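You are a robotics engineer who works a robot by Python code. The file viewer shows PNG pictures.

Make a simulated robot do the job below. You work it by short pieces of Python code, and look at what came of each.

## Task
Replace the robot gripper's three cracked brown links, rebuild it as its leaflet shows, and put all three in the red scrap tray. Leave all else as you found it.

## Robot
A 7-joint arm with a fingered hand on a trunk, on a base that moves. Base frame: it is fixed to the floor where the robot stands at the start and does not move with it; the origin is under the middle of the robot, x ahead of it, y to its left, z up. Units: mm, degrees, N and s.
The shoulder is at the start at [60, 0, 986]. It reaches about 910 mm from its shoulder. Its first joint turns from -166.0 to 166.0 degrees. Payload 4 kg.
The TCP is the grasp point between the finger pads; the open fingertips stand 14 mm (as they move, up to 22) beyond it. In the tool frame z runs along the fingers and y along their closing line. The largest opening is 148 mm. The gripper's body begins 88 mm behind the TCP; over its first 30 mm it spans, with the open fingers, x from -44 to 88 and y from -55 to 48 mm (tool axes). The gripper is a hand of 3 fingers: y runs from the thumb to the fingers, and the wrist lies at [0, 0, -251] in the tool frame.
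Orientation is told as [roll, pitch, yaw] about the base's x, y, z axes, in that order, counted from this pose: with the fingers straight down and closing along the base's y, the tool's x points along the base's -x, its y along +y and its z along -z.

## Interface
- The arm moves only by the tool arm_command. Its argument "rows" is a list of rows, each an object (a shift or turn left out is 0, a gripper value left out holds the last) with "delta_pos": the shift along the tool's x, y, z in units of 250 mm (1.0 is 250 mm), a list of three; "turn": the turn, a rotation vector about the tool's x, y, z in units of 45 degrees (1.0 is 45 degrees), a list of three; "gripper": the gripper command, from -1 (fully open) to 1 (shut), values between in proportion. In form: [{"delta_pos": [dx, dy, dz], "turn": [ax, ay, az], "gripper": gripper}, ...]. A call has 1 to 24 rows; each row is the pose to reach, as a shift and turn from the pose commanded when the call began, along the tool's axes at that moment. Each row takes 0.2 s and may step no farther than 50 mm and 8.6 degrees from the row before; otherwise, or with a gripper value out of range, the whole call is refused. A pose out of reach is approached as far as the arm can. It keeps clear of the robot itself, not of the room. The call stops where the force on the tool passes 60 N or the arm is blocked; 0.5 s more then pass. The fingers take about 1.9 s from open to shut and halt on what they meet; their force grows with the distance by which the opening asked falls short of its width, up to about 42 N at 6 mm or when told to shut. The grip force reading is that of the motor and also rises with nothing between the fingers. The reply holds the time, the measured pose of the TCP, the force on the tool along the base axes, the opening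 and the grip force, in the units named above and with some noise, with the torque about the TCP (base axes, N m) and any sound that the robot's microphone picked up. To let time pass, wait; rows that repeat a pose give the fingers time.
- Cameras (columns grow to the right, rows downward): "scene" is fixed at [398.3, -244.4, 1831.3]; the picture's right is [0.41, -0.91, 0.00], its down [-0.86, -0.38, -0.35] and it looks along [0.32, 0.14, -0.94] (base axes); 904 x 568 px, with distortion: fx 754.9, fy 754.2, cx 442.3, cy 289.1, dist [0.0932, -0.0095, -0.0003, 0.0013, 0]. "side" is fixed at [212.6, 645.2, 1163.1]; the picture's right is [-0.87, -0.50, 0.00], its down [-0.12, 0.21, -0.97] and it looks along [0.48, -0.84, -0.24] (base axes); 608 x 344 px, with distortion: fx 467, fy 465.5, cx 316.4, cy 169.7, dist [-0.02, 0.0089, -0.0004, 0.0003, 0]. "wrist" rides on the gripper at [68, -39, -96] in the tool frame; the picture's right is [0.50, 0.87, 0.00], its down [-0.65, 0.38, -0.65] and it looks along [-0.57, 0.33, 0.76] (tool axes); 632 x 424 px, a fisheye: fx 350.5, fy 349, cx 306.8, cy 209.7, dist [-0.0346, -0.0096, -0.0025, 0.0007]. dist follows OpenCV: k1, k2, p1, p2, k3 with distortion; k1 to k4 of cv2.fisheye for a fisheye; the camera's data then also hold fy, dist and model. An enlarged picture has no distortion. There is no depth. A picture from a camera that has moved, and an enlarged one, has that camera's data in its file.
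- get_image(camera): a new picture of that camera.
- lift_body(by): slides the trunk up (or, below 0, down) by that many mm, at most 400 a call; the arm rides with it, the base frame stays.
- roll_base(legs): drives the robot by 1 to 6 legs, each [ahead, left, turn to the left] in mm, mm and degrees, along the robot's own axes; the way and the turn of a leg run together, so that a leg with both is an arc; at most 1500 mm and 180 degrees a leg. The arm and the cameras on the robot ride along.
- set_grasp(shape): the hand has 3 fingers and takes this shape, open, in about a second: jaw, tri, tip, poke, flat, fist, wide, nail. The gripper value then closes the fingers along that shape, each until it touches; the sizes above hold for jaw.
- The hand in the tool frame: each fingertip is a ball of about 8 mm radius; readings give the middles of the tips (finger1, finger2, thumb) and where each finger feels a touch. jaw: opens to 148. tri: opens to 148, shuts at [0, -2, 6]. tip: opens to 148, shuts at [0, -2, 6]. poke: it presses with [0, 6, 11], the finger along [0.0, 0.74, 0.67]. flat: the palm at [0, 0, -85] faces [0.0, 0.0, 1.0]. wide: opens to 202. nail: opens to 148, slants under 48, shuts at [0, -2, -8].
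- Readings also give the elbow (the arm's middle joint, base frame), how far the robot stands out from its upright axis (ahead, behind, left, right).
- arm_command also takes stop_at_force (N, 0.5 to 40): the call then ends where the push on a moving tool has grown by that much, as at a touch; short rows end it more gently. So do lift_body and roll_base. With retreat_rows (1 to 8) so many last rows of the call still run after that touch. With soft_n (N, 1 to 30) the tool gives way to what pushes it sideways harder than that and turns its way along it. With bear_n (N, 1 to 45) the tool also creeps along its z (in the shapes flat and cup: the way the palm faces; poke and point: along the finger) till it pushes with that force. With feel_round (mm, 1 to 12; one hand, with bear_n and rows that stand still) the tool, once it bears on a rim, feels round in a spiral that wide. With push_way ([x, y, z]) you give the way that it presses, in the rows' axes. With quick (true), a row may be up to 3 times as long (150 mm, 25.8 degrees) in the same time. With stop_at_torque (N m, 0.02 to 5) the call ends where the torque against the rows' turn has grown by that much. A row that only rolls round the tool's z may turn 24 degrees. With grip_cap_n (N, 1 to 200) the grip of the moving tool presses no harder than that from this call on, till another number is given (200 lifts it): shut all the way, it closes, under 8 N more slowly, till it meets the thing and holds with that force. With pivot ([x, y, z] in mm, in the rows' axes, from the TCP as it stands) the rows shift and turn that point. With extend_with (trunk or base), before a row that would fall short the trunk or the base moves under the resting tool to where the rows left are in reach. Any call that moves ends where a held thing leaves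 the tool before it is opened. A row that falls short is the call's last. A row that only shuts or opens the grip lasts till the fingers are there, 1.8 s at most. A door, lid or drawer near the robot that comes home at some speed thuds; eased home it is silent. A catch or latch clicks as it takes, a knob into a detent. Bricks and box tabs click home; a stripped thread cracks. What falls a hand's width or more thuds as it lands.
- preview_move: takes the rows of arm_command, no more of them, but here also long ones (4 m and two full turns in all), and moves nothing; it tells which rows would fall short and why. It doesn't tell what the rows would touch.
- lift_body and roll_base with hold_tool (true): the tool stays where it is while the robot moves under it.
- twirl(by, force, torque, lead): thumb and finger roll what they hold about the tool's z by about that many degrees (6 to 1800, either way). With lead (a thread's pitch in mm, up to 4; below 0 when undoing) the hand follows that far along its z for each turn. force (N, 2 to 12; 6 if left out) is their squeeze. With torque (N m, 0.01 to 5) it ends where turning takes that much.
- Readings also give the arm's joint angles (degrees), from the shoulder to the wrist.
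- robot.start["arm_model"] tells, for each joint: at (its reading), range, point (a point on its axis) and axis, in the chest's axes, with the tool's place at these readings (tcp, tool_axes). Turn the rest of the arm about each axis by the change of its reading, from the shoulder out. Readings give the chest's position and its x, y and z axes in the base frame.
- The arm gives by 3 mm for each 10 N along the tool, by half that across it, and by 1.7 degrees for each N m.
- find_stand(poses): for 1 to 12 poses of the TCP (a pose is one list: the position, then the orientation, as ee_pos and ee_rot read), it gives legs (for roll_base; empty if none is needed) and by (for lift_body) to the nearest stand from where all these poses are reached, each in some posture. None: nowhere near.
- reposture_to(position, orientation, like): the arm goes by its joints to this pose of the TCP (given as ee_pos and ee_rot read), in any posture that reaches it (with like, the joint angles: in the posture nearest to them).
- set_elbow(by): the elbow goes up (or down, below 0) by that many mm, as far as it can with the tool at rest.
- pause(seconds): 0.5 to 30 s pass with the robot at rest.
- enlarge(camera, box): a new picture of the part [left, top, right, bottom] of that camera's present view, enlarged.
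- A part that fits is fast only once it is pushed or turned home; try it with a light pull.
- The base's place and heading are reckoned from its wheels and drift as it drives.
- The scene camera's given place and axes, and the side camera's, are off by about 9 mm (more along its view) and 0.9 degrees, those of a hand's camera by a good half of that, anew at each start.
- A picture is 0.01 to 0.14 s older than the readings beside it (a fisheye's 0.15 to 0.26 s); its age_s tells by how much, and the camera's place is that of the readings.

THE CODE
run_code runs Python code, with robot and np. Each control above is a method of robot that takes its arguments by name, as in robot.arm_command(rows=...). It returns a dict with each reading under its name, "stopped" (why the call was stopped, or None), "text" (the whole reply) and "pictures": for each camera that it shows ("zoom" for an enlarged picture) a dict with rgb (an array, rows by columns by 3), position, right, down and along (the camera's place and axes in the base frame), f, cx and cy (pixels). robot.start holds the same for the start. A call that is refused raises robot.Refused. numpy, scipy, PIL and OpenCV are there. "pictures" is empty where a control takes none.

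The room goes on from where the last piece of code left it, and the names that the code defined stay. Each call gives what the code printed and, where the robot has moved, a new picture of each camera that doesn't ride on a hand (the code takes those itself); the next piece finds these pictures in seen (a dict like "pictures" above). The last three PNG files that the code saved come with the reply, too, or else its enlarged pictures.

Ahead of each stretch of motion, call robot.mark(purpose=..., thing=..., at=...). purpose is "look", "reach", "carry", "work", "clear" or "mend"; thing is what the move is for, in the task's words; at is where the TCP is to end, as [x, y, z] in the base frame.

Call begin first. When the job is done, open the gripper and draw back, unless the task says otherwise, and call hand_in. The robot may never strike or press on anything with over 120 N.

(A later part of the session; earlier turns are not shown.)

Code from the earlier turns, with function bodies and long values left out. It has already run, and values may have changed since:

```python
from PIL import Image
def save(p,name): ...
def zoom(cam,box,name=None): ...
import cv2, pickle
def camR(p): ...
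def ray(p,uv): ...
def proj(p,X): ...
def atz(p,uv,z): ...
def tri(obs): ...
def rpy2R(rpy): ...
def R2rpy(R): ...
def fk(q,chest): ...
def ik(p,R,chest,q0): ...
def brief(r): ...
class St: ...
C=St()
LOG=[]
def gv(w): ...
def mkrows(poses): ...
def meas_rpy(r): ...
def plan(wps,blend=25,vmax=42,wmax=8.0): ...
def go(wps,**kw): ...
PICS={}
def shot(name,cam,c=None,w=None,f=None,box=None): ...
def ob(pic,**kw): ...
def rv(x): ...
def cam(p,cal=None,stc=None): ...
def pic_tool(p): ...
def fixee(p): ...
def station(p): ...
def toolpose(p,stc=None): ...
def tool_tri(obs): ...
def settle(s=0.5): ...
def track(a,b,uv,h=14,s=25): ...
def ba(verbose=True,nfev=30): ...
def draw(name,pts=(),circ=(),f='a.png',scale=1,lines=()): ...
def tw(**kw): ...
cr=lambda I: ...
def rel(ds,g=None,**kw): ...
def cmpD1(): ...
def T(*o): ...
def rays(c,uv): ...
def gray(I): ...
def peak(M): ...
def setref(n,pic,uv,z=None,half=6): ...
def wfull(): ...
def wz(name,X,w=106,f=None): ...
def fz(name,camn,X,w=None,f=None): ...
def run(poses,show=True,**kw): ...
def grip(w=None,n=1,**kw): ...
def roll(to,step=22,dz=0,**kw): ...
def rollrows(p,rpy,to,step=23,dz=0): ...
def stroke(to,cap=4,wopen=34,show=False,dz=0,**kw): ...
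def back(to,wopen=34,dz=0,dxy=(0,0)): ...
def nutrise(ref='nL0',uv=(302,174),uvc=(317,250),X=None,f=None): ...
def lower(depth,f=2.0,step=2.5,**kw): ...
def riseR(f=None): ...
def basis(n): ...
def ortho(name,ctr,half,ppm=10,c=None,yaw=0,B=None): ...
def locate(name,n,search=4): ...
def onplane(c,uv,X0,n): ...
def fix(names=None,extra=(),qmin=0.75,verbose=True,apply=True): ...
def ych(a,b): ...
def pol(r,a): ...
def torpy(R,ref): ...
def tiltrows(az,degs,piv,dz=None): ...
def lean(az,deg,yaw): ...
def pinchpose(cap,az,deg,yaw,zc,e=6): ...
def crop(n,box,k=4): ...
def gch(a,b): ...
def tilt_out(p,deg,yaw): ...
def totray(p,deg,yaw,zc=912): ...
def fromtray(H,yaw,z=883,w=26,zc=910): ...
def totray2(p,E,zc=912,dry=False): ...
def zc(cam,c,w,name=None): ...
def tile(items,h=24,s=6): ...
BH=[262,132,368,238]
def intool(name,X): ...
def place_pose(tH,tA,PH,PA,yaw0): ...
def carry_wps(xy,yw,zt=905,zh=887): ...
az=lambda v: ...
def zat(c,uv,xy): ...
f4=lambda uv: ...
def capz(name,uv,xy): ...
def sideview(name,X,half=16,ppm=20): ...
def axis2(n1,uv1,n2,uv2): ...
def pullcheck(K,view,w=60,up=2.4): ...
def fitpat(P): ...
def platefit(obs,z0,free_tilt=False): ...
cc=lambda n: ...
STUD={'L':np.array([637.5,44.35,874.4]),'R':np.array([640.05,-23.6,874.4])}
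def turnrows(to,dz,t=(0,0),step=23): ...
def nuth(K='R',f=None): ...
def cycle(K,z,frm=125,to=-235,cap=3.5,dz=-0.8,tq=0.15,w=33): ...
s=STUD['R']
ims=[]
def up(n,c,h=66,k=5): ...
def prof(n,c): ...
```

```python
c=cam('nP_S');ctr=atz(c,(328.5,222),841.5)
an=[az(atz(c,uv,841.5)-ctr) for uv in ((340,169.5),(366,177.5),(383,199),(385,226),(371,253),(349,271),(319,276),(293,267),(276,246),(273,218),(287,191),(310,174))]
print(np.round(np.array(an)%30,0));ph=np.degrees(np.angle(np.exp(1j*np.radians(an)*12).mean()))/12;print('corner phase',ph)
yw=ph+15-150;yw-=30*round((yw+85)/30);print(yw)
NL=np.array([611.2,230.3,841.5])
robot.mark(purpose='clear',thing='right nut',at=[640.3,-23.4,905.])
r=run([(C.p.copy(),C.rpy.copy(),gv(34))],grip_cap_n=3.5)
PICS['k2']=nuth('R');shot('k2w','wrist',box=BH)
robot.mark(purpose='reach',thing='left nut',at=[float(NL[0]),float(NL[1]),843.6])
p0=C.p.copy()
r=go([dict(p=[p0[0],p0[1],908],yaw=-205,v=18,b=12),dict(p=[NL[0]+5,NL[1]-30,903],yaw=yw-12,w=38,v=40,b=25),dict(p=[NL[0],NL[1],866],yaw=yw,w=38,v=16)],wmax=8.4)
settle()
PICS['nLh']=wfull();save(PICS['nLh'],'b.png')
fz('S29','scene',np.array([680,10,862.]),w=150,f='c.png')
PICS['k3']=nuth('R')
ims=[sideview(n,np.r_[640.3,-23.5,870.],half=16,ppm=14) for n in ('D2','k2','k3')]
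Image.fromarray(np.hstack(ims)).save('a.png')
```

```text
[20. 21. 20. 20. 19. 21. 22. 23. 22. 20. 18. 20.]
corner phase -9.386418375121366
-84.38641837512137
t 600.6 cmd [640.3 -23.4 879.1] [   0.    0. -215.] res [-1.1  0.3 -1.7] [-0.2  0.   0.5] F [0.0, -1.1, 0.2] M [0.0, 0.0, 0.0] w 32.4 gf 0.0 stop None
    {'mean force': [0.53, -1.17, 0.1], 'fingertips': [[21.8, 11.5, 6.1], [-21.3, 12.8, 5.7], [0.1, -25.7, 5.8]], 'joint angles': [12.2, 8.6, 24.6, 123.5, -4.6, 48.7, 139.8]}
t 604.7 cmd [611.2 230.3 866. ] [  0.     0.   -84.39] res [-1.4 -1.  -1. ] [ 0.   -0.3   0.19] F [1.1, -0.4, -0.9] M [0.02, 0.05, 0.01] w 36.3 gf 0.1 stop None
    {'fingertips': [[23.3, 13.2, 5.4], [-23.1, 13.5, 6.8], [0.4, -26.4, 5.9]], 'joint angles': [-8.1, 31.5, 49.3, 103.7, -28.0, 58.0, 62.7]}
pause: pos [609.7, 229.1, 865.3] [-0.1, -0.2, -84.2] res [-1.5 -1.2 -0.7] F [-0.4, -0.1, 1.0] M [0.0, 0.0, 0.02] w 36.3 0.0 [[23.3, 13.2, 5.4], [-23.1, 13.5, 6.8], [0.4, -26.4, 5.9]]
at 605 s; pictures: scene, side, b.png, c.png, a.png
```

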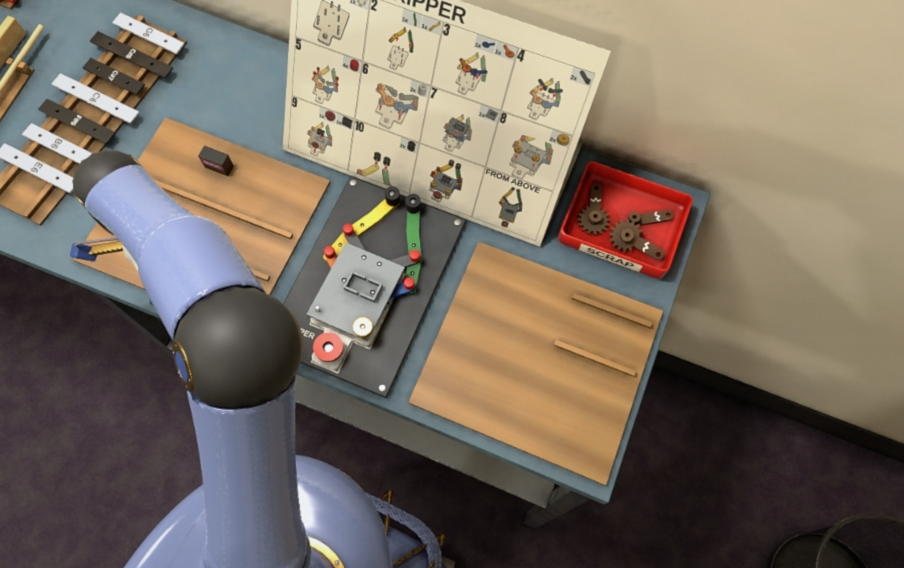

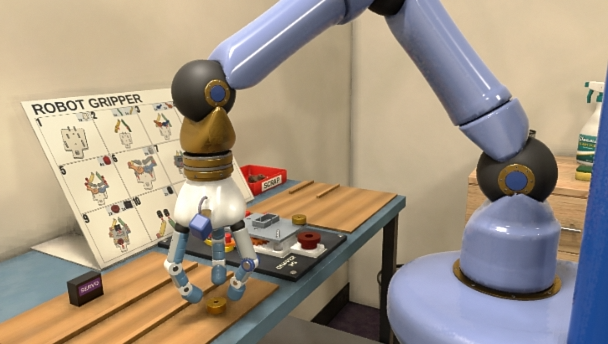

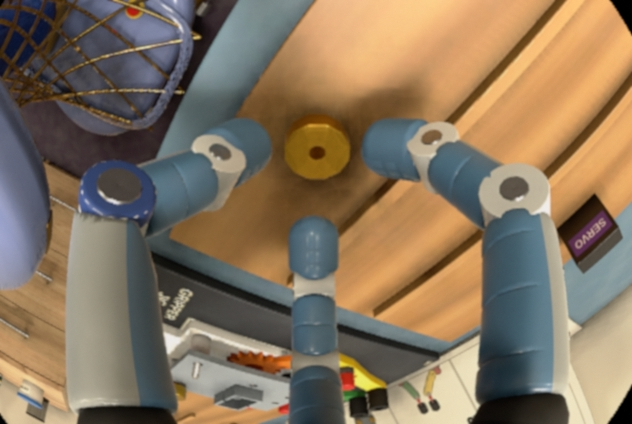

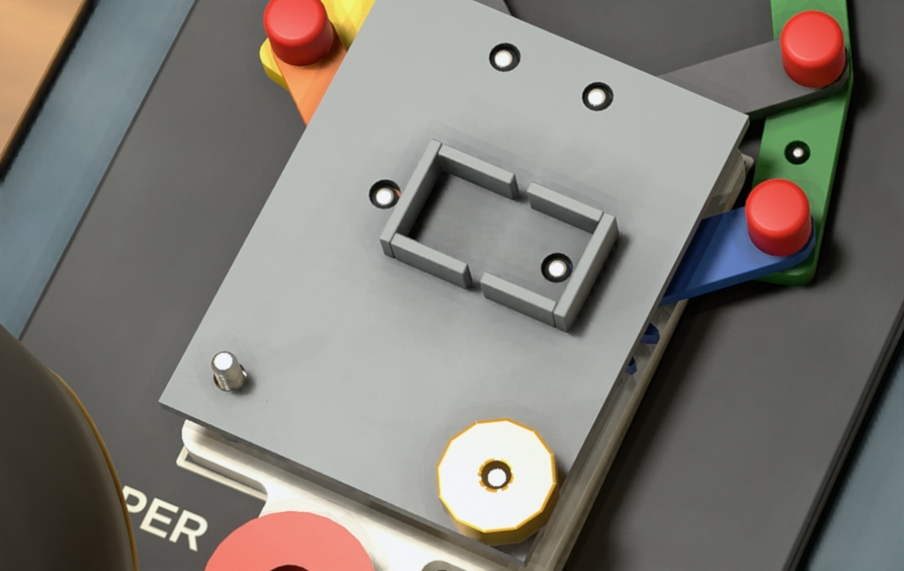

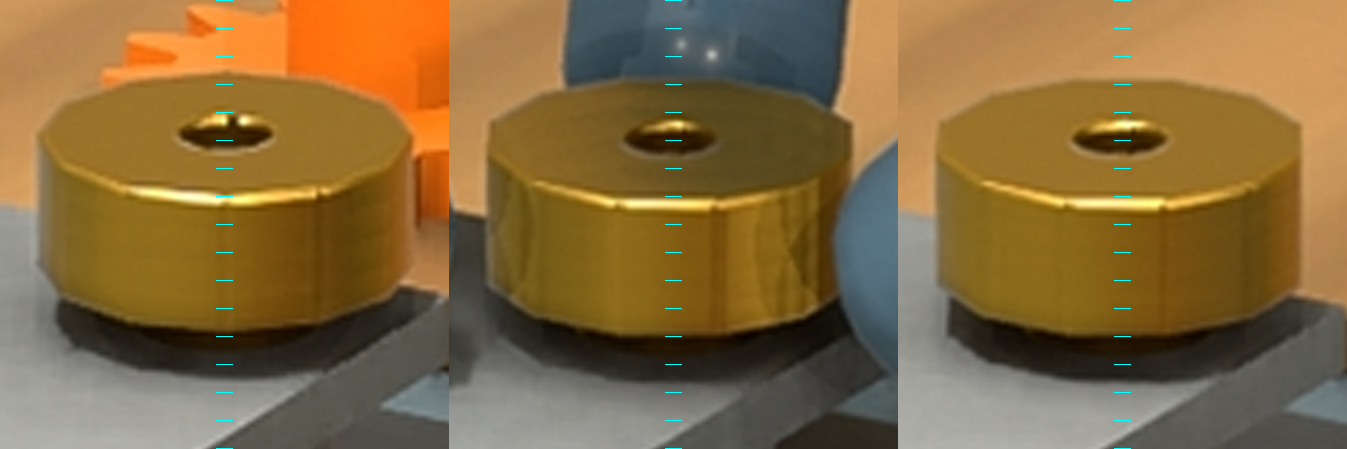

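```python
fz('D29','side',np.array([680,20,865.]),w=101)
a,R=fix(apply=False)
X=atz(cam('_wf'),(317,152.5),841.2);print(X,X-a)
sL=atz(cam('S29'),(223.5,359.5),874.35);print(sL)
d=(X-a)[:2]
r=go([dict(p=[C.p[0]+d[0]*0.8,C.p[1]+d[1]*0.8,843.6],v=9)],stop_at_force=3)
if not r['stopped']: r=grip(n=1,grip_cap_n=3.5)
shot('nh','wrist',box=BH,f='a.png')
fz('t2','side',np.array([611,230,840.]),w=101,f='b.png')
```

```text
fix [609.94 229.76 866.72] [ -0.05  -0.19 -84.18] sd [0.28 0.51 0.4 ] cmd [611.2 230.3 866. ] [  0.     0.   -84.39] corr [ 0.64  0.61  0.61 -0.01  0.    0.03]
    [('txtG', 0.99, 0.0), ('txtR', 0.99, 0.0), ('txtJ', 0.83, 0.0), ('lf6', 0.99, 0.1), ('lf7', 0.99, 0.1)]
[610.99 230.12 841.2 ] [  1.05   0.36 -25.52]
[639.32  44.82 874.35]
t 606.6 cmd [612.04 230.59 843.6 ] [  0.     0.   -84.39] res [-1.24  0.01 -1.3 ] [-0.1  -0.2   0.19] F [0.4, 1.4, -0.1] M [0.01, 0.01, 0.01] w 36.3 gf 0.1 stop None
    {'fingertips': [[23.3, 13.2, 5.4], [-23.1, 13.5, 6.8], [0.4, -26.4, 5.9]], 'joint angles': [-9.3, 33.4, 47.4, 105.0, -29.8, 55.0, 64.0]}
t 607.7 cmd [612.04 230.59 843.6 ] [  0.     0.   -84.39] res [-1.14  0.01 -1.1 ] [-0.1  -0.2   0.09] F [-0.4, 0.0, -0.7] M [-0.03, -0.02, -0.01] w 20.7 gf 3.3 stop None
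    {'mean force': [0.06, 0.03, 0.11], 'fingertips': [[16.6, 9.9, 5.8], [-17.3, 9.2, 6.7], [-0.4, -18.1, 6.3]], 'touch': [[12.0, 6.5, 6.0], [-11.8, 7.1, 6.1], [-0.3, -11.5, 5.6]], 'joint angles': [-9.3, 33.3, 47.4, 105.0, -29.8, 54.9, 64.0]}
at 608 s; pictures: scene, side, a.png, b.png
```

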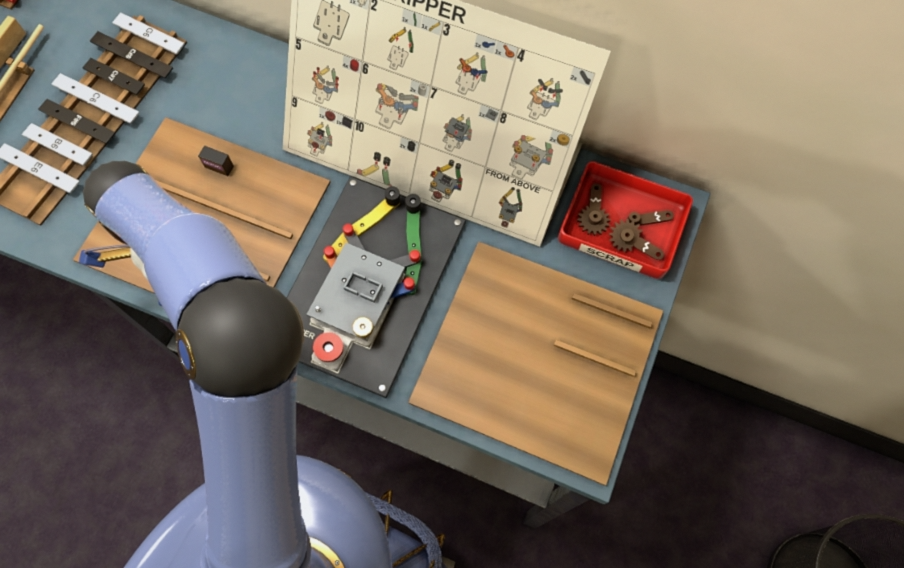

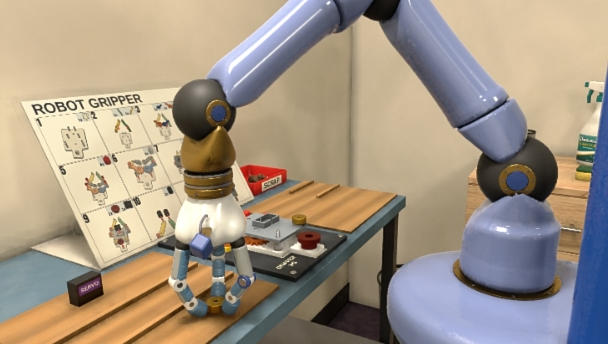

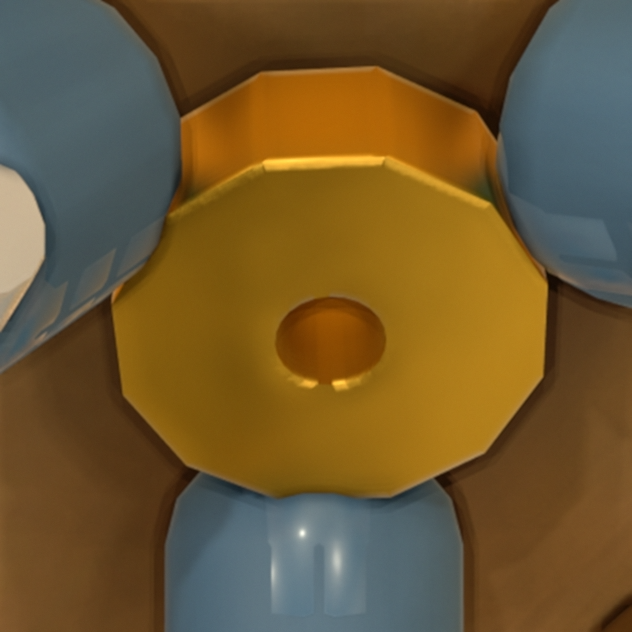

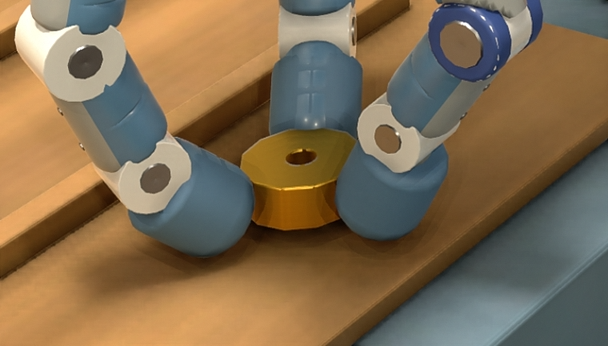

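```python
STUD['L']=np.array([639.3,44.8,874.4]);s=STUD['L']
tn=np.array([-0.6,1.2,0]);q=s-rpy2R([0,0,55])@tn
robot.mark(purpose='carry',thing='left nut',at=[float(s[0]),float(s[1]),882.])
p0=C.p.copy()
r=go([dict(p=[p0[0],p0[1]-3,900],yaw=-58,v=22,b=35),dict(p=[q[0],q[1],908],yaw=48,v=36,b=12),dict(p=[q[0],q[1],896],yaw=55,v=8)],wmax=8.4)
settle()
PICS['nLv']=wfull();save(PICS['nLv'],'a.png')
shot('nh2','wrist',box=[262,100,368,206],f='b.png')
nuth('L','c.png')
```

```text
t 612.0 cmd [639.94  43.62 896.  ] [ 0.  0. 55.] res [-0.54  0.48 -0.1 ] [ 0.1  0.  -0.2] F [-0.1, 0.7, -0.6] M [-0.03, 0.02, -0.02] w 20.7 gf 2.5 stop None
    {'fingertips': [[16.6, 9.9, 5.8], [-17.3, 9.2, 6.7], [-0.4, -18.1, 6.3]], 'touch': [[11.2, 7.5, 5.6], [-13.5, 6.2, 6.1], [-1.2, -12.1, 5.3]], 'joint angles': [45.8, 46.6, 92.8, 118.5, -49.4, 72.8, -77.6]}
pause: pos [639.5, 44.1, 896.4] [0.0, 0.0, 54.9] res [-0.44  0.48  0.4 ] F [0.5, 0.3, 0.0] M [0.0, 0.02, -0.04] w 19.7 3.3 [[16.6, 9.9, 5.8], [-17.3, 9.2, 6.7], [-0.3, -17.5, 6.7]]
at 613 s; pictures: scene, side, a.png, b.png, c.png
```

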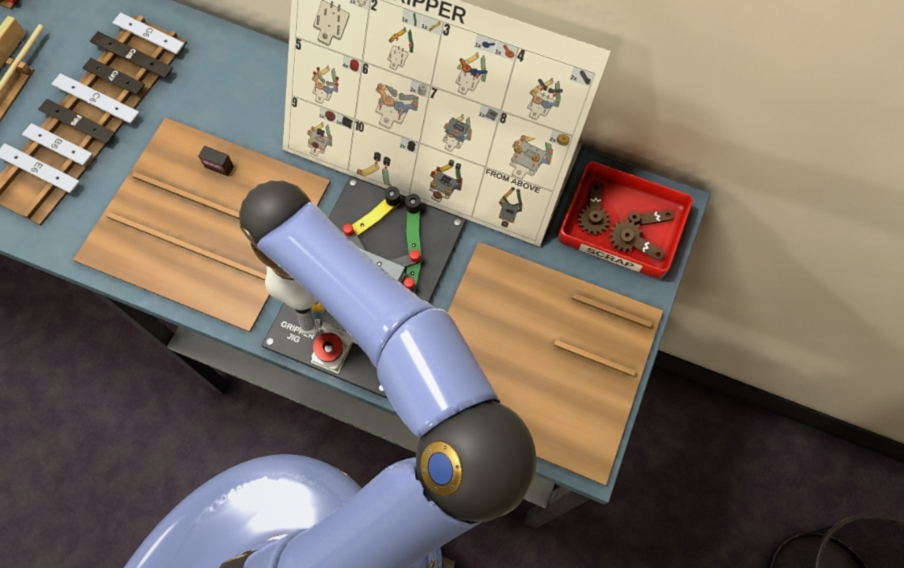

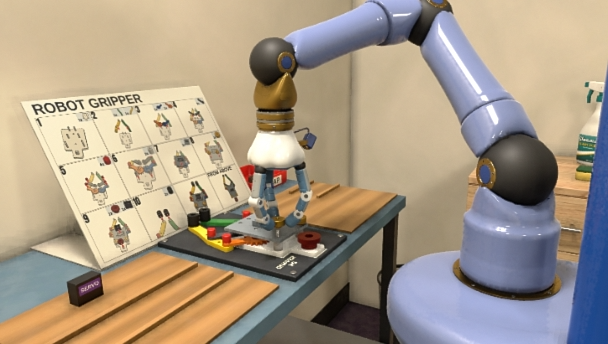

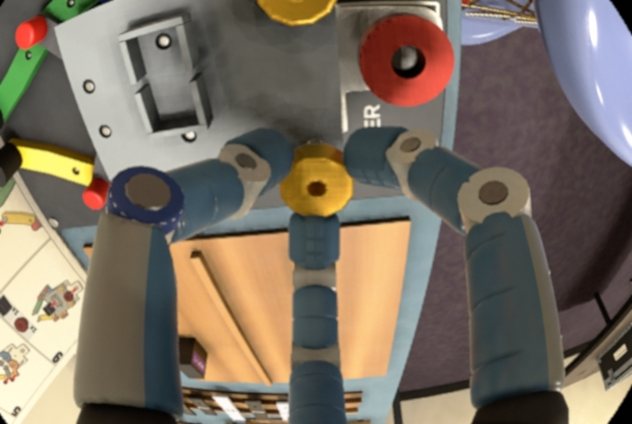

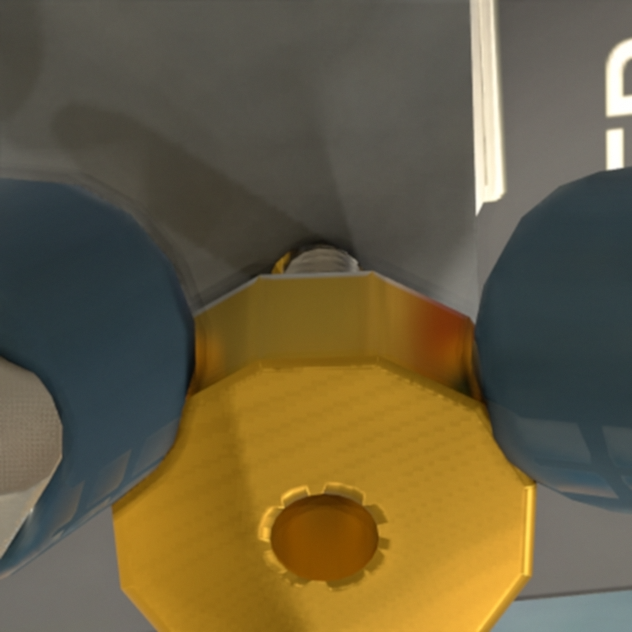

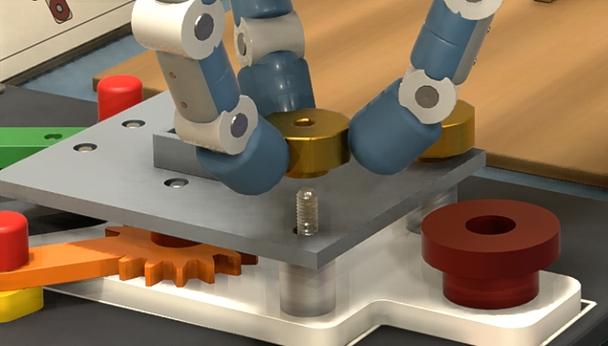

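```python
print(C.last['elbow'])
a,R=fix(apply=False)
n_xy,z1,z2=axis2('nh2',(324,537),'t2',(303.3,122));s_xy,z3,z4=axis2('nh2',(322.5,275),'t2',(307,210))
print(n_xy,z1,z2,s_xy,z3,z4,'delta',s_xy-n_xy)
tn=intool('nh2',np.r_[n_xy,z1]);print(tn)
Image.fromarray(crop('t2',(245,95,365,245),7)).save('a.png')
```

```text
[494.4, -238.0, 1218.3]
fix [640.03  43.44 897.08] [-0.01  0.05 54.86] sd [1.02 0.77 0.81] cmd [639.94  43.62 896.  ] [ 0.  0. 55.] corr [ 0.53 -1.01 -0.01 -0.   -0.   -0.01]
    [('rFL', 0.91, 0.1)]
[639.7   44.73] 894.6765211329534 894.8529534190851 [638.89  45.1 ] 862.3601655639552 868.9042038329283 delta [-0.81  0.38]
[-0.86  1.01  2.4 ]
at 613 s; pictures: a.png
```

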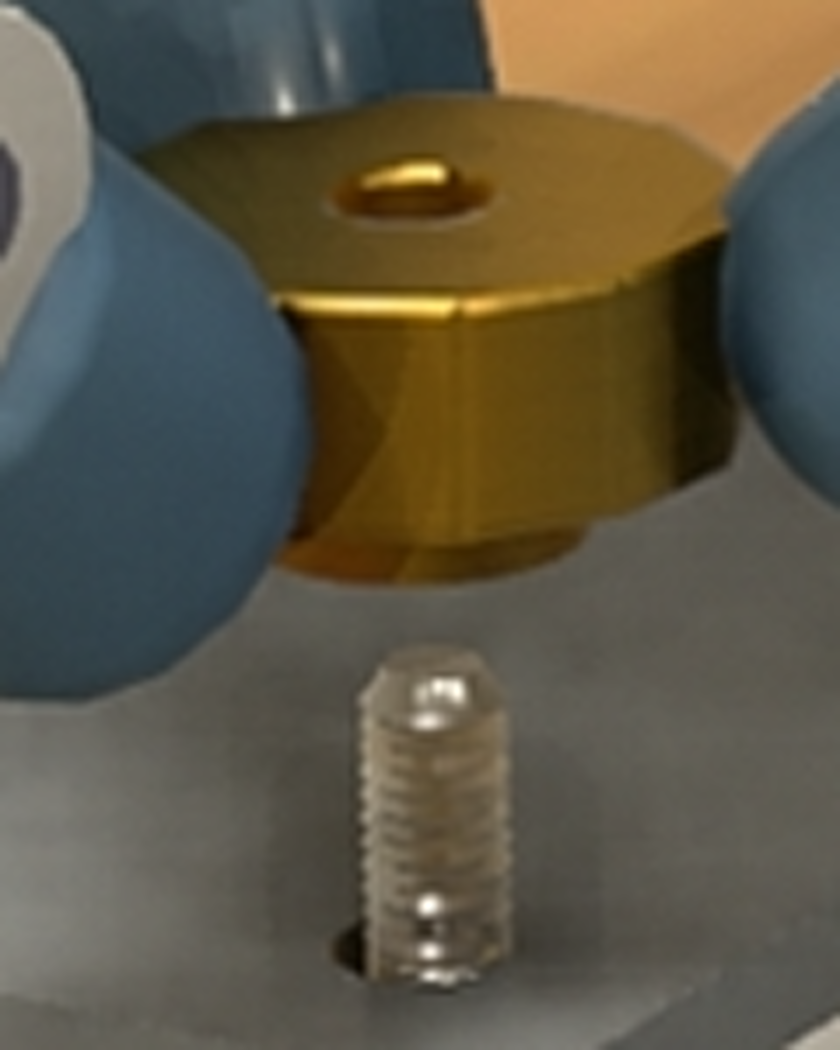

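```python
p0=C.p.copy();d=np.array([-0.82,0.2,0])
r=go([dict(p=p0+d+[0,0,-3.5],v=3,b=1),dict(p=p0+d+[0,0,-14.3],v=3)],stop_at_force=2.5)
shot('nh2','wrist',box=BH,f='a.png')
nuth('L','b.png')
```

```text
t 614.8 cmd [639.12  43.82 881.7 ] [ 0.  0. 55.] res [ 0.78 -0.02 -0.1 ] [ 0.  -0.1  0.2] F [0.2, -0.3, 0.9] M [-0.01, 0.0, 0.0] w 19.7 gf 2.7 stop stopped in row 7: the force on the tool changed by as much as was asked; the commanded pose now lies on the row's line, as far along as the tool got
    {'fingertips': [[16.6, 9.9, 5.8], [-17.3, 9.2, 6.7], [-0.3, -17.5, 6.7]], 'touch': [[11.7, 7.3, 6.1], [-12.9, 6.4, 6.2], [-0.1, -12.4, 6.7]], 'joint angles': [45.1, 47.1, 91.1, 119.8, -50.8, 71.0, -77.1]}
at 615 s; pictures: scene, side, a.png, b.png
```

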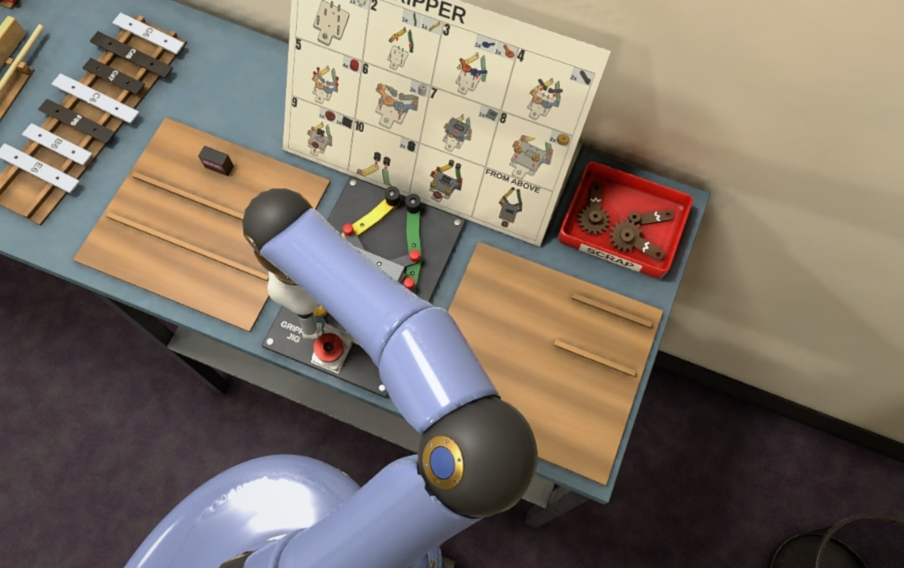

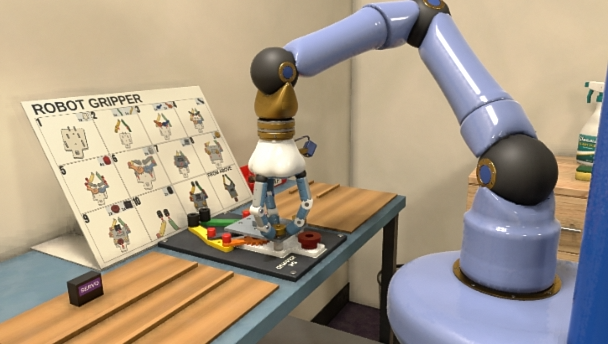

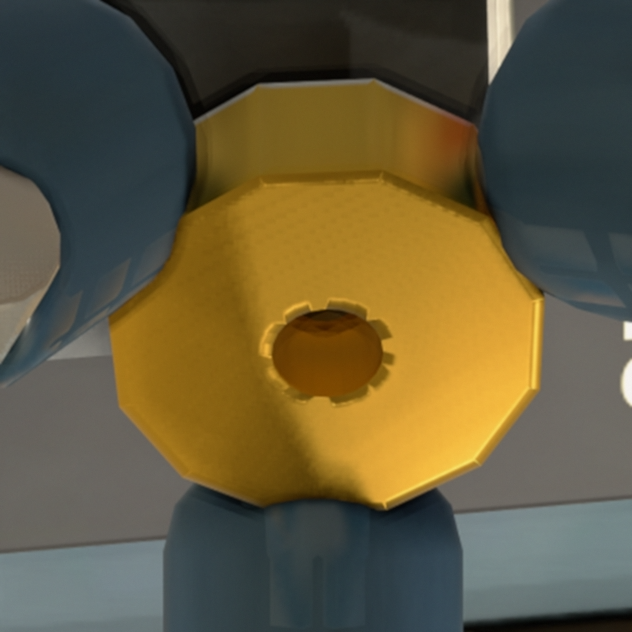

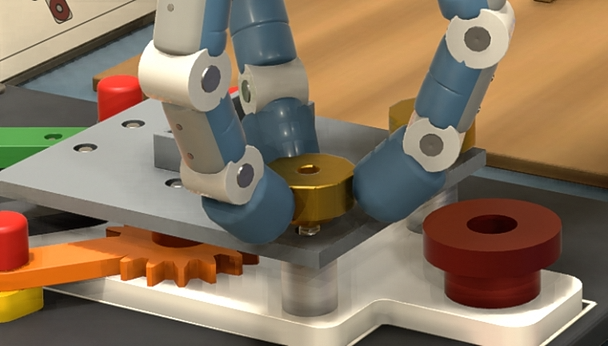

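```python
print(zat(cam('t2'),(308.5,169),STUD['L'][:2]))
robot.mark(purpose='work',thing='left nut',at=[639.0,44.9,878.6])
r=run(turnrows(-225,-1.1,t=(-0.6,0.8)),stop_at_torque=0.15)
print(r['elbow'])
nuth('L','b.png');shot('nh2','wrist',box=BH,f='a.png')
```

```text
[638.6   44.31 880.96]
t 618.2 cmd [639.8   44.91 880.6 ] [   0.    0. -225.] res [-0.8   0.49 -0.4 ] [-0.1 -0.2  0.2] F [0.3, -2.6, 1.2] M [-0.04, 0.01, 0.03] w 20.4 gf 3.4 stop None
    {'fingertips': [[16.6, 9.9, 5.8], [-18.4, 9.4, 4.8], [0.3, -17.9, 5.7]], 'touch': [[11.9, 7.5, 5.4], [-13.2, 6.0, 6.0], [0.0, -11.2, 5.5]], 'joint angles': [9.5, 12.3, 34.0, 119.6, -8.6, 50.4, 164.1]}
[402.4, -84.2, 1308.9]
at 618 s; pictures: scene, side, b.png, a.png
```

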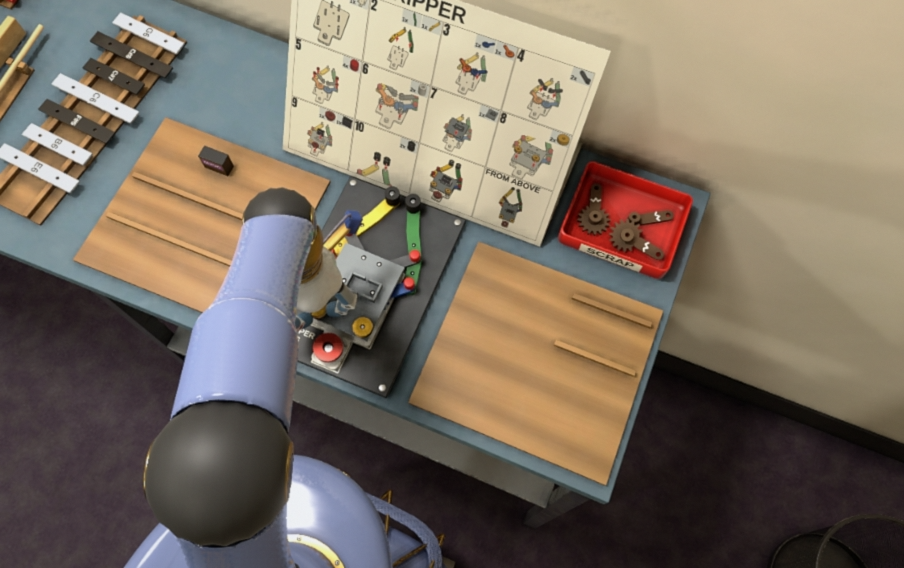

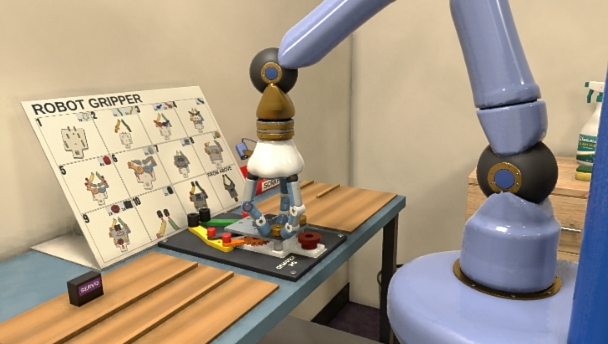

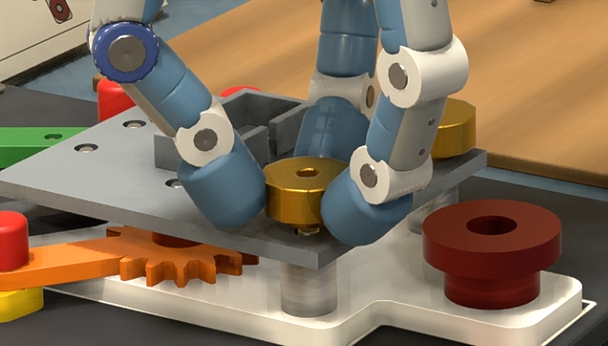

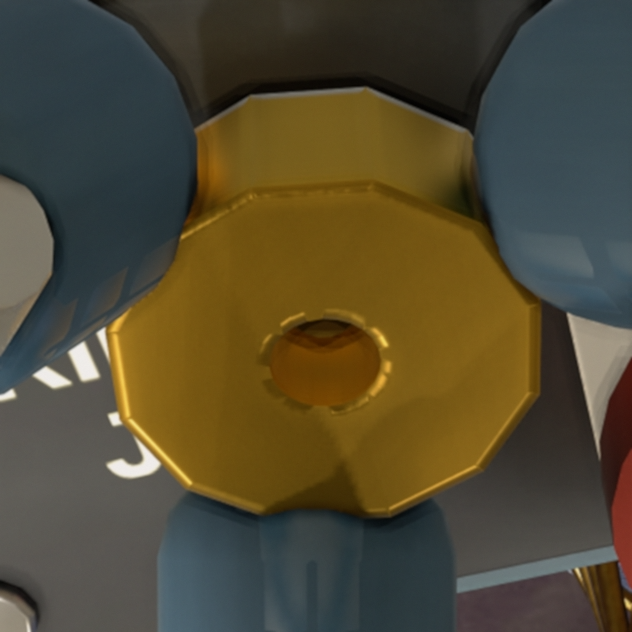

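```python
STUD['L']=np.array([639.1,44.7,874.4])
ims=[sideview('t2',np.r_[639.0,44.6,872.],half=14,ppm=11)]
for z in (881.7,880.9,880.1):
    r=cycle('L',z,frm=135,to=-225)
    print(LOG[-3]['r']['joint angles'],LOG[-3]['r']['elbow'],LOG[-3]['r']['ee_rot'],LOG[-3]['r']['stopped'])
    nuth('L');ims.append(sideview('t2',np.r_[639.0,44.6,872.],half=14,ppm=11))
    if r['stopped']: break
Image.fromarray(np.hstack(ims)).save('b.png');shot('nh2','wrist',box=BH,f='a.png')
```

```text
t 627.7 z 880.9 pos [638.7, 43.9, 879.8] yaw -225.0 F [-0.6, -0.3, 0.3] M [0.0, 0.01, 0.01] w 21.8 3.6 [9.3, 11.9, 33.6, 120.0, -8.3, 50.2, 163.9] None None
[43.2, 62.9, 99.9, 119.6, -61.5, 84.6, -147.8] [538.4, -263.1, 1144.3] [0.0, -0.2, 135.2] None
t 637.4 z 880.1 pos [638.9, 44.2, 879.9] yaw -225.0 F [-1.0, 1.9, 0.2] M [0.0, 0.03, 0.0] w 23.4 3.5 [7.8, 11.9, 32.0, 120.0, -8.1, 50.1, 163.9] None None
[43.2, 62.2, 99.3, 119.5, -61.2, 83.8, -148.2] [534.0, -264.8, 1148.4] [0.0, -0.2, 135.2] None
t 647.1 z 879.3 pos [639.3, 44.5, 879.2] yaw -225.0 F [-1.3, 1.6, -0.8] M [0.0, 0.0, 0.0] w 20.7 3.6 [7.9, 12.1, 31.8, 119.8, -7.7, 50.2, 163.2] None None
[43.3, 62.1, 99.2, 119.8, -61.3, 83.6, -148.2] [538.0, -264.1, 1147.5] [-0.2, -0.2, 135.2] None
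at 647 s; pictures: scene, side, b.png, a.png
```

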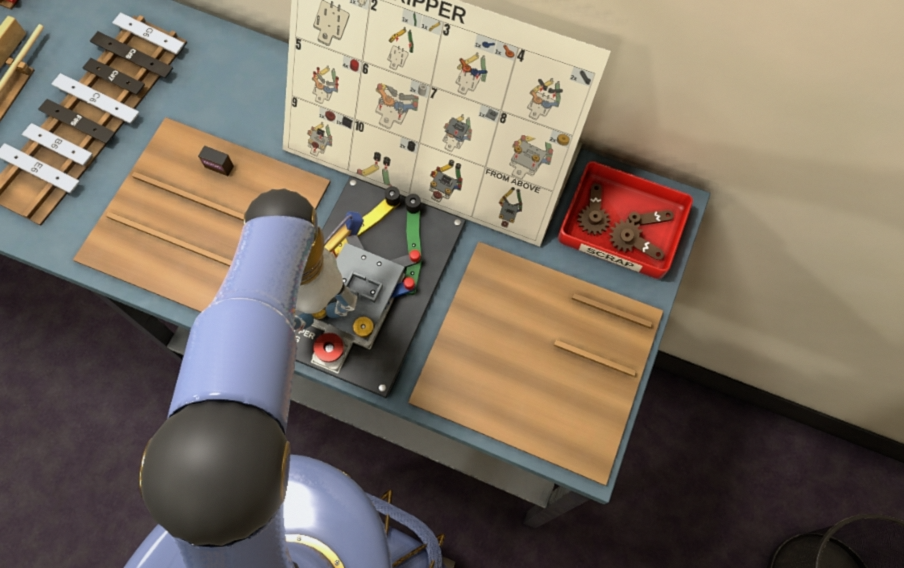

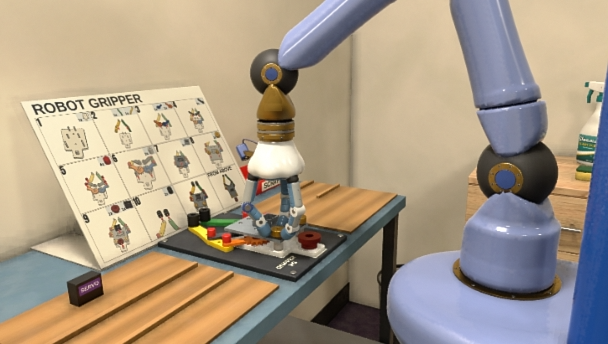

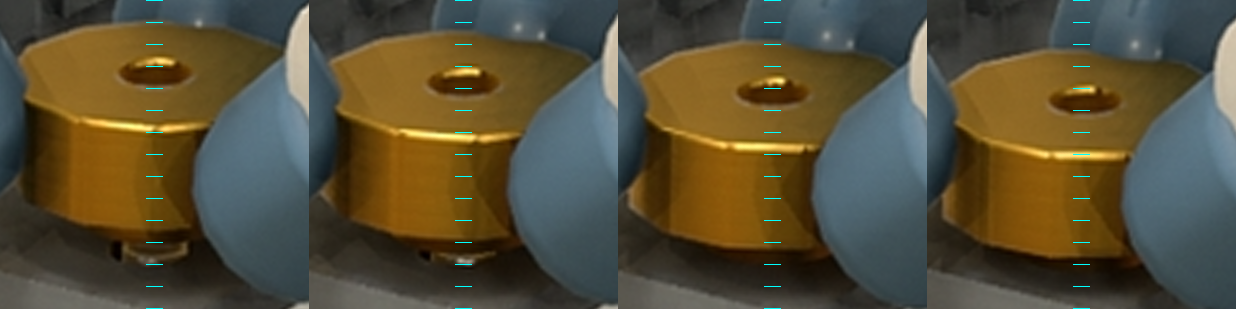

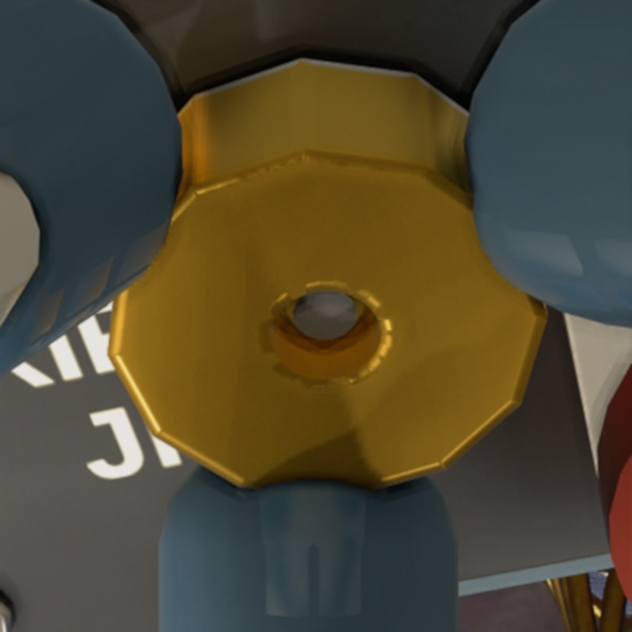

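```python
r=cycle('L',879.5,frm=135,to=-165,cap=4,tq=0.14,dz=-0.6)
shot('m0w','wrist',box=BH);PICS['m0']=nuth('L')
r=run(turnrows(-225,-0.1,step=10),stop_at_torque=0.12,grip_cap_n=7)
shot('m1w','wrist',box=BH);PICS['m1']=nuth('L')
Image.fromarray(np.hstack([PICS['m0w']['rgb'],PICS['m1w']['rgb']]).astype('uint8')).save('a.png')
ims=[sideview(n,np.r_[638.7,44.5,870.],half=16,ppm=14) for n in ('D2','m0','m1')]
Image.fromarray(np.hstack(ims)).save('b.png')
```

```text
t 656.8 z 878.9 pos [638.6, 47.0, 878.7] yaw -165.0 F [-0.9, 1.9, 0.7] M [0.0, 0.01, 0.04] w 22.0 3.3 [16.9, 13.7, 42.4, 119.9, -11.5, 50.6, 107.0] None None
t 658.7 cmd [639.1  44.7 878.8] [   0.    0. -225.] res [-1.1 -0.1 -0.7] [-0.3 -0.1  0. ] F [0.9, -0.3, 0.9] M [-0.04, -0.02, 0.07] w 18.7 gf 7.5 stop None
    {'fingertips': [[14.7, 2.5, 4.7], [-13.1, 9.9, 5.3], [0.3, -16.8, 4.4]], 'touch': [[10.4, 4.2, 7.5], [-11.4, 8.0, 4.5], [0.2, -11.9, 5.1]], 'joint angles': [9.7, 12.0, 34.0, 120.2, -8.5, 49.9, 164.1]}
at 659 s; pictures: scene, side, a.png, b.png
```

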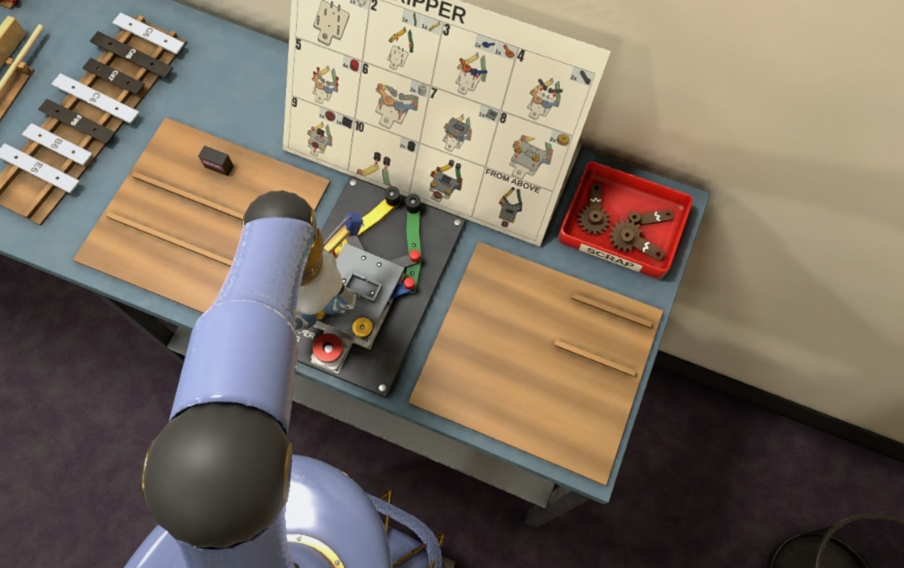

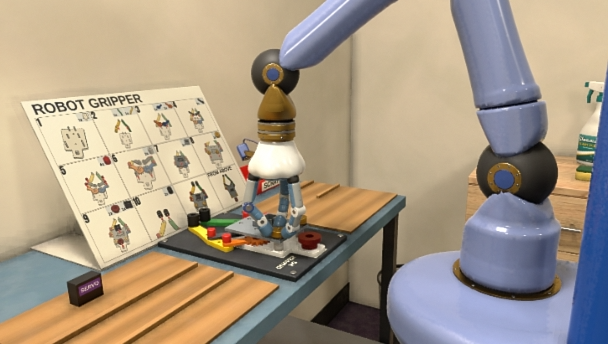

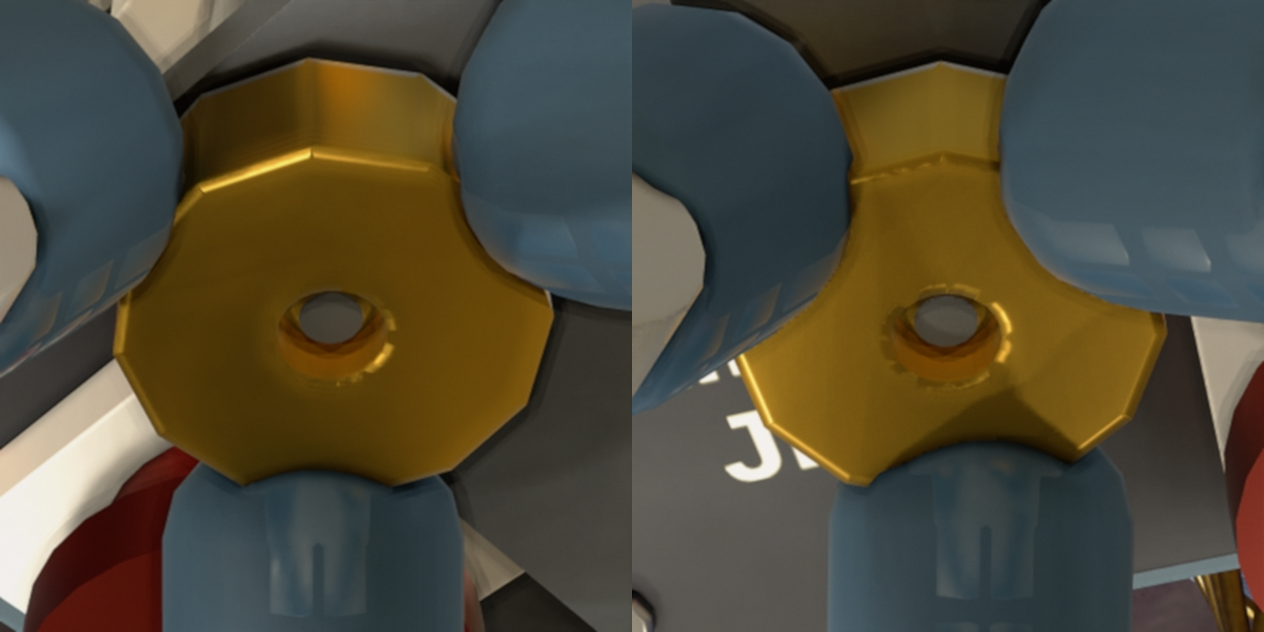

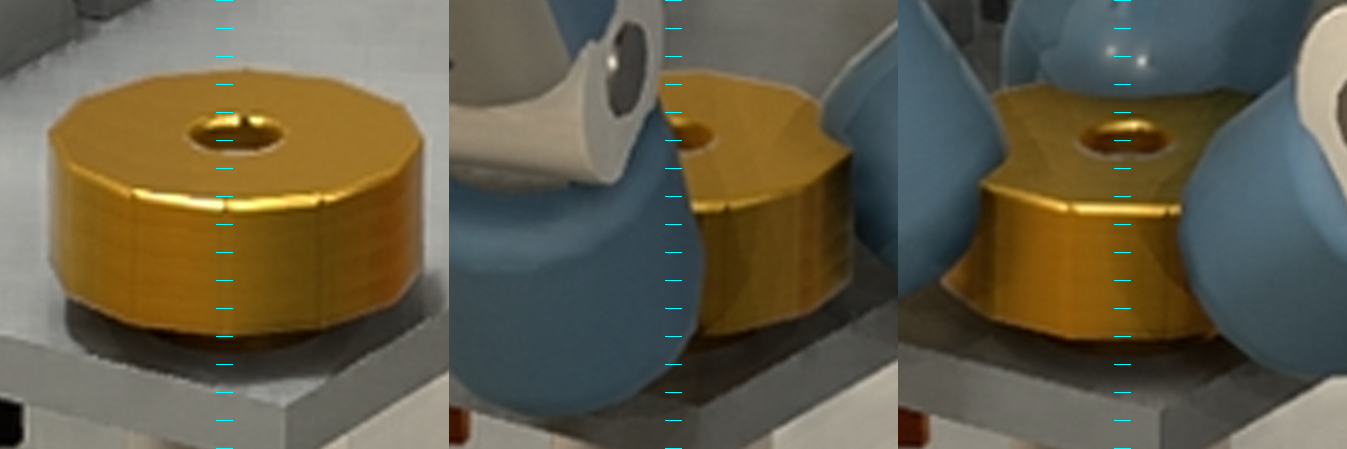

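```python
shot('m1x','wrist',box=BH)
for n,c in (('m0w',(332,335)),('m1w',(314,338)),('m1x',(314,338))):
    col=prof(n,c);print(n);print('B',col[:,2].round(0).astype(int).tolist());print('R',col[:,0].round(0).astype(int).tolist())
Image.fromarray(np.vstack([np.hstack([up('m0w',(333,335)),up('m1x',(315,338))]),np.hstack([up('k1x',(302,348)),up('k2w',(320,340))])])).save('a.png')
```

```text
m0w
B [6, 7, 7, 8, 10, 12, 15, 19, 25, 29, 27, 20, 20, 29, 35, 37, 36, 37, 36, 36, 36, 38, 41, 47, 50, 51, 53, 54, 55, 55, 55, 55, 54, 55, 55, 54, 54, 54, 54, 54, 54, 54, 54, 54, 54, 54, 54, 53, 53, 52, 52, 52, 52, 51, 50, 50, 51, 50, 50, 50, 49, 46, 40, 29, 14, 4, 1, 1, 0, 0, 0, 0, 1, 1, 3, 2, 1, 1, 1, 3, 4, 3, 3, 2, 2, 3, 3, 3, 4, 4, 4, 3, 4, 4, 4, 5, 5, 6, 7, 8, 8, 8, 8, 7, 8, 8, 9, 8, 7, 7]
R [80, 79, 78, 79, 80, 80, 80, 80, 81, 80, 71, 56, 46, 48, 50, 50, 50, 50, 50, 49, 50, 52, 56, 61, 64, 66, 68, 69, 71, 71, 71, 71, 70, 70, 71, 70, 70, 70, 71, 70, 71, 71, 71, 71, 71, 70, 70, 71, 70, 70, 70, 70, 70, 69, 69, 69, 70, 69, 69, 69, 70, 71, 72, 72, 70, 69, 69, 69, 67, 66, 67, 70, 79, 89, 98, 101, 101, 101, 104, 110, 114, 115, 116, 115, 114, 113, 113, 112, 112, 111, 111, 110, 109, 108, 107, 108, 107, 106, 103, 99, 96, 93, 91, 89, 90, 91, 91, 90, 88, 86]
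m1w
B [18, 22, 23, 22, 20, 20, 21, 22, 26, 30, 28, 21, 26, 45, 55, 57, 56, 55, 55, 55, 55, 54, 57, 61, 63, 63, 64, 67, 68, 68, 66, 66, 66, 66, 66, 67, 66, 66, 66, 66, 66, 65, 65, 65, 65, 65, 63, 61, 58, 55, 53, 51, 50, 50, 50, 49, 50, 49, 49, 50, 49, 46, 40, 28, 13, 4, 1, 0, 0, 0, 0, 0, 1, 3, 4, 2, 1, 0, 0, 3, 4, 3, 2, 2, 3, 4, 4, 4, 4, 4, 5, 5, 5, 4, 4, 5, 6, 7, 7, 8, 9, 12, 13, 12, 14, 15, 15, 14, 13, 12]
R [117, 123, 126, 124, 118, 114, 111, 107, 104, 100, 87, 66, 56, 63, 69, 69, 67, 67, 66, 67, 66, 67, 70, 74, 77, 78, 80, 82, 83, 84, 82, 82, 82, 83, 82, 82, 82, 82, 82, 83, 83, 82, 82, 82, 82, 82, 80, 79, 76, 73, 71, 70, 69, 69, 69, 69, 70, 69, 69, 69, 70, 71, 73, 73, 70, 69, 69, 68, 67, 66, 66, 70, 80, 93, 100, 102, 102, 102, 106, 113, 117, 118, 117, 117, 117, 116, 115, 114, 114, 114, 114, 113, 112, 111, 111, 112, 113, 112, 108, 104, 103, 104, 106, 106, 108, 111, 110, 108, 105, 103]
m1x
B [17, 21, 24, 23, 21, 19, 20, 21, 25, 29, 28, 20, 26, 44, 55, 56, 55, 54, 55, 54, 53, 53, 56, 60, 63, 63, 64, 66, 68, 68, 66, 66, 65, 66, 66, 66, 66, 66, 65, 66, 65, 66, 65, 65, 65, 64, 62, 61, 57, 54, 52, 50, 49, 49, 49, 49, 49, 49, 49, 49, 48, 46, 40, 28, 14, 4, 1, 0, 0, 0, 0, 0, 0, 3, 3, 2, 1, 0, 1, 3, 4, 4, 3, 3, 3, 4, 4, 3, 3, 4, 4, 5, 5, 4, 3, 4, 6, 8, 7, 8, 10, 12, 13, 12, 13, 15, 15, 14, 13, 12]
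R [116, 122, 126, 123, 118, 113, 110, 106, 102, 99, 87, 65, 57, 63, 69, 68, 67, 67, 66, 66, 66, 67, 69, 73, 77, 78, 79, 81, 83, 83, 81, 82, 82, 82, 82, 82, 82, 82, 82, 82, 82, 82, 82, 82, 82, 81, 80, 79, 76, 73, 70, 69, 68, 68, 69, 69, 69, 69, 69, 69, 69, 71, 72, 72, 70, 69, 69, 68, 67, 65, 65, 69, 79, 92, 99, 102, 102, 102, 106, 112, 117, 117, 116, 116, 116, 116, 115, 113, 112, 113, 113, 113, 112, 111, 111, 111, 112, 112, 108, 103, 102, 104, 104, 105, 107, 110, 109, 108, 105, 103]
at 659 s; pictures: a.png
```

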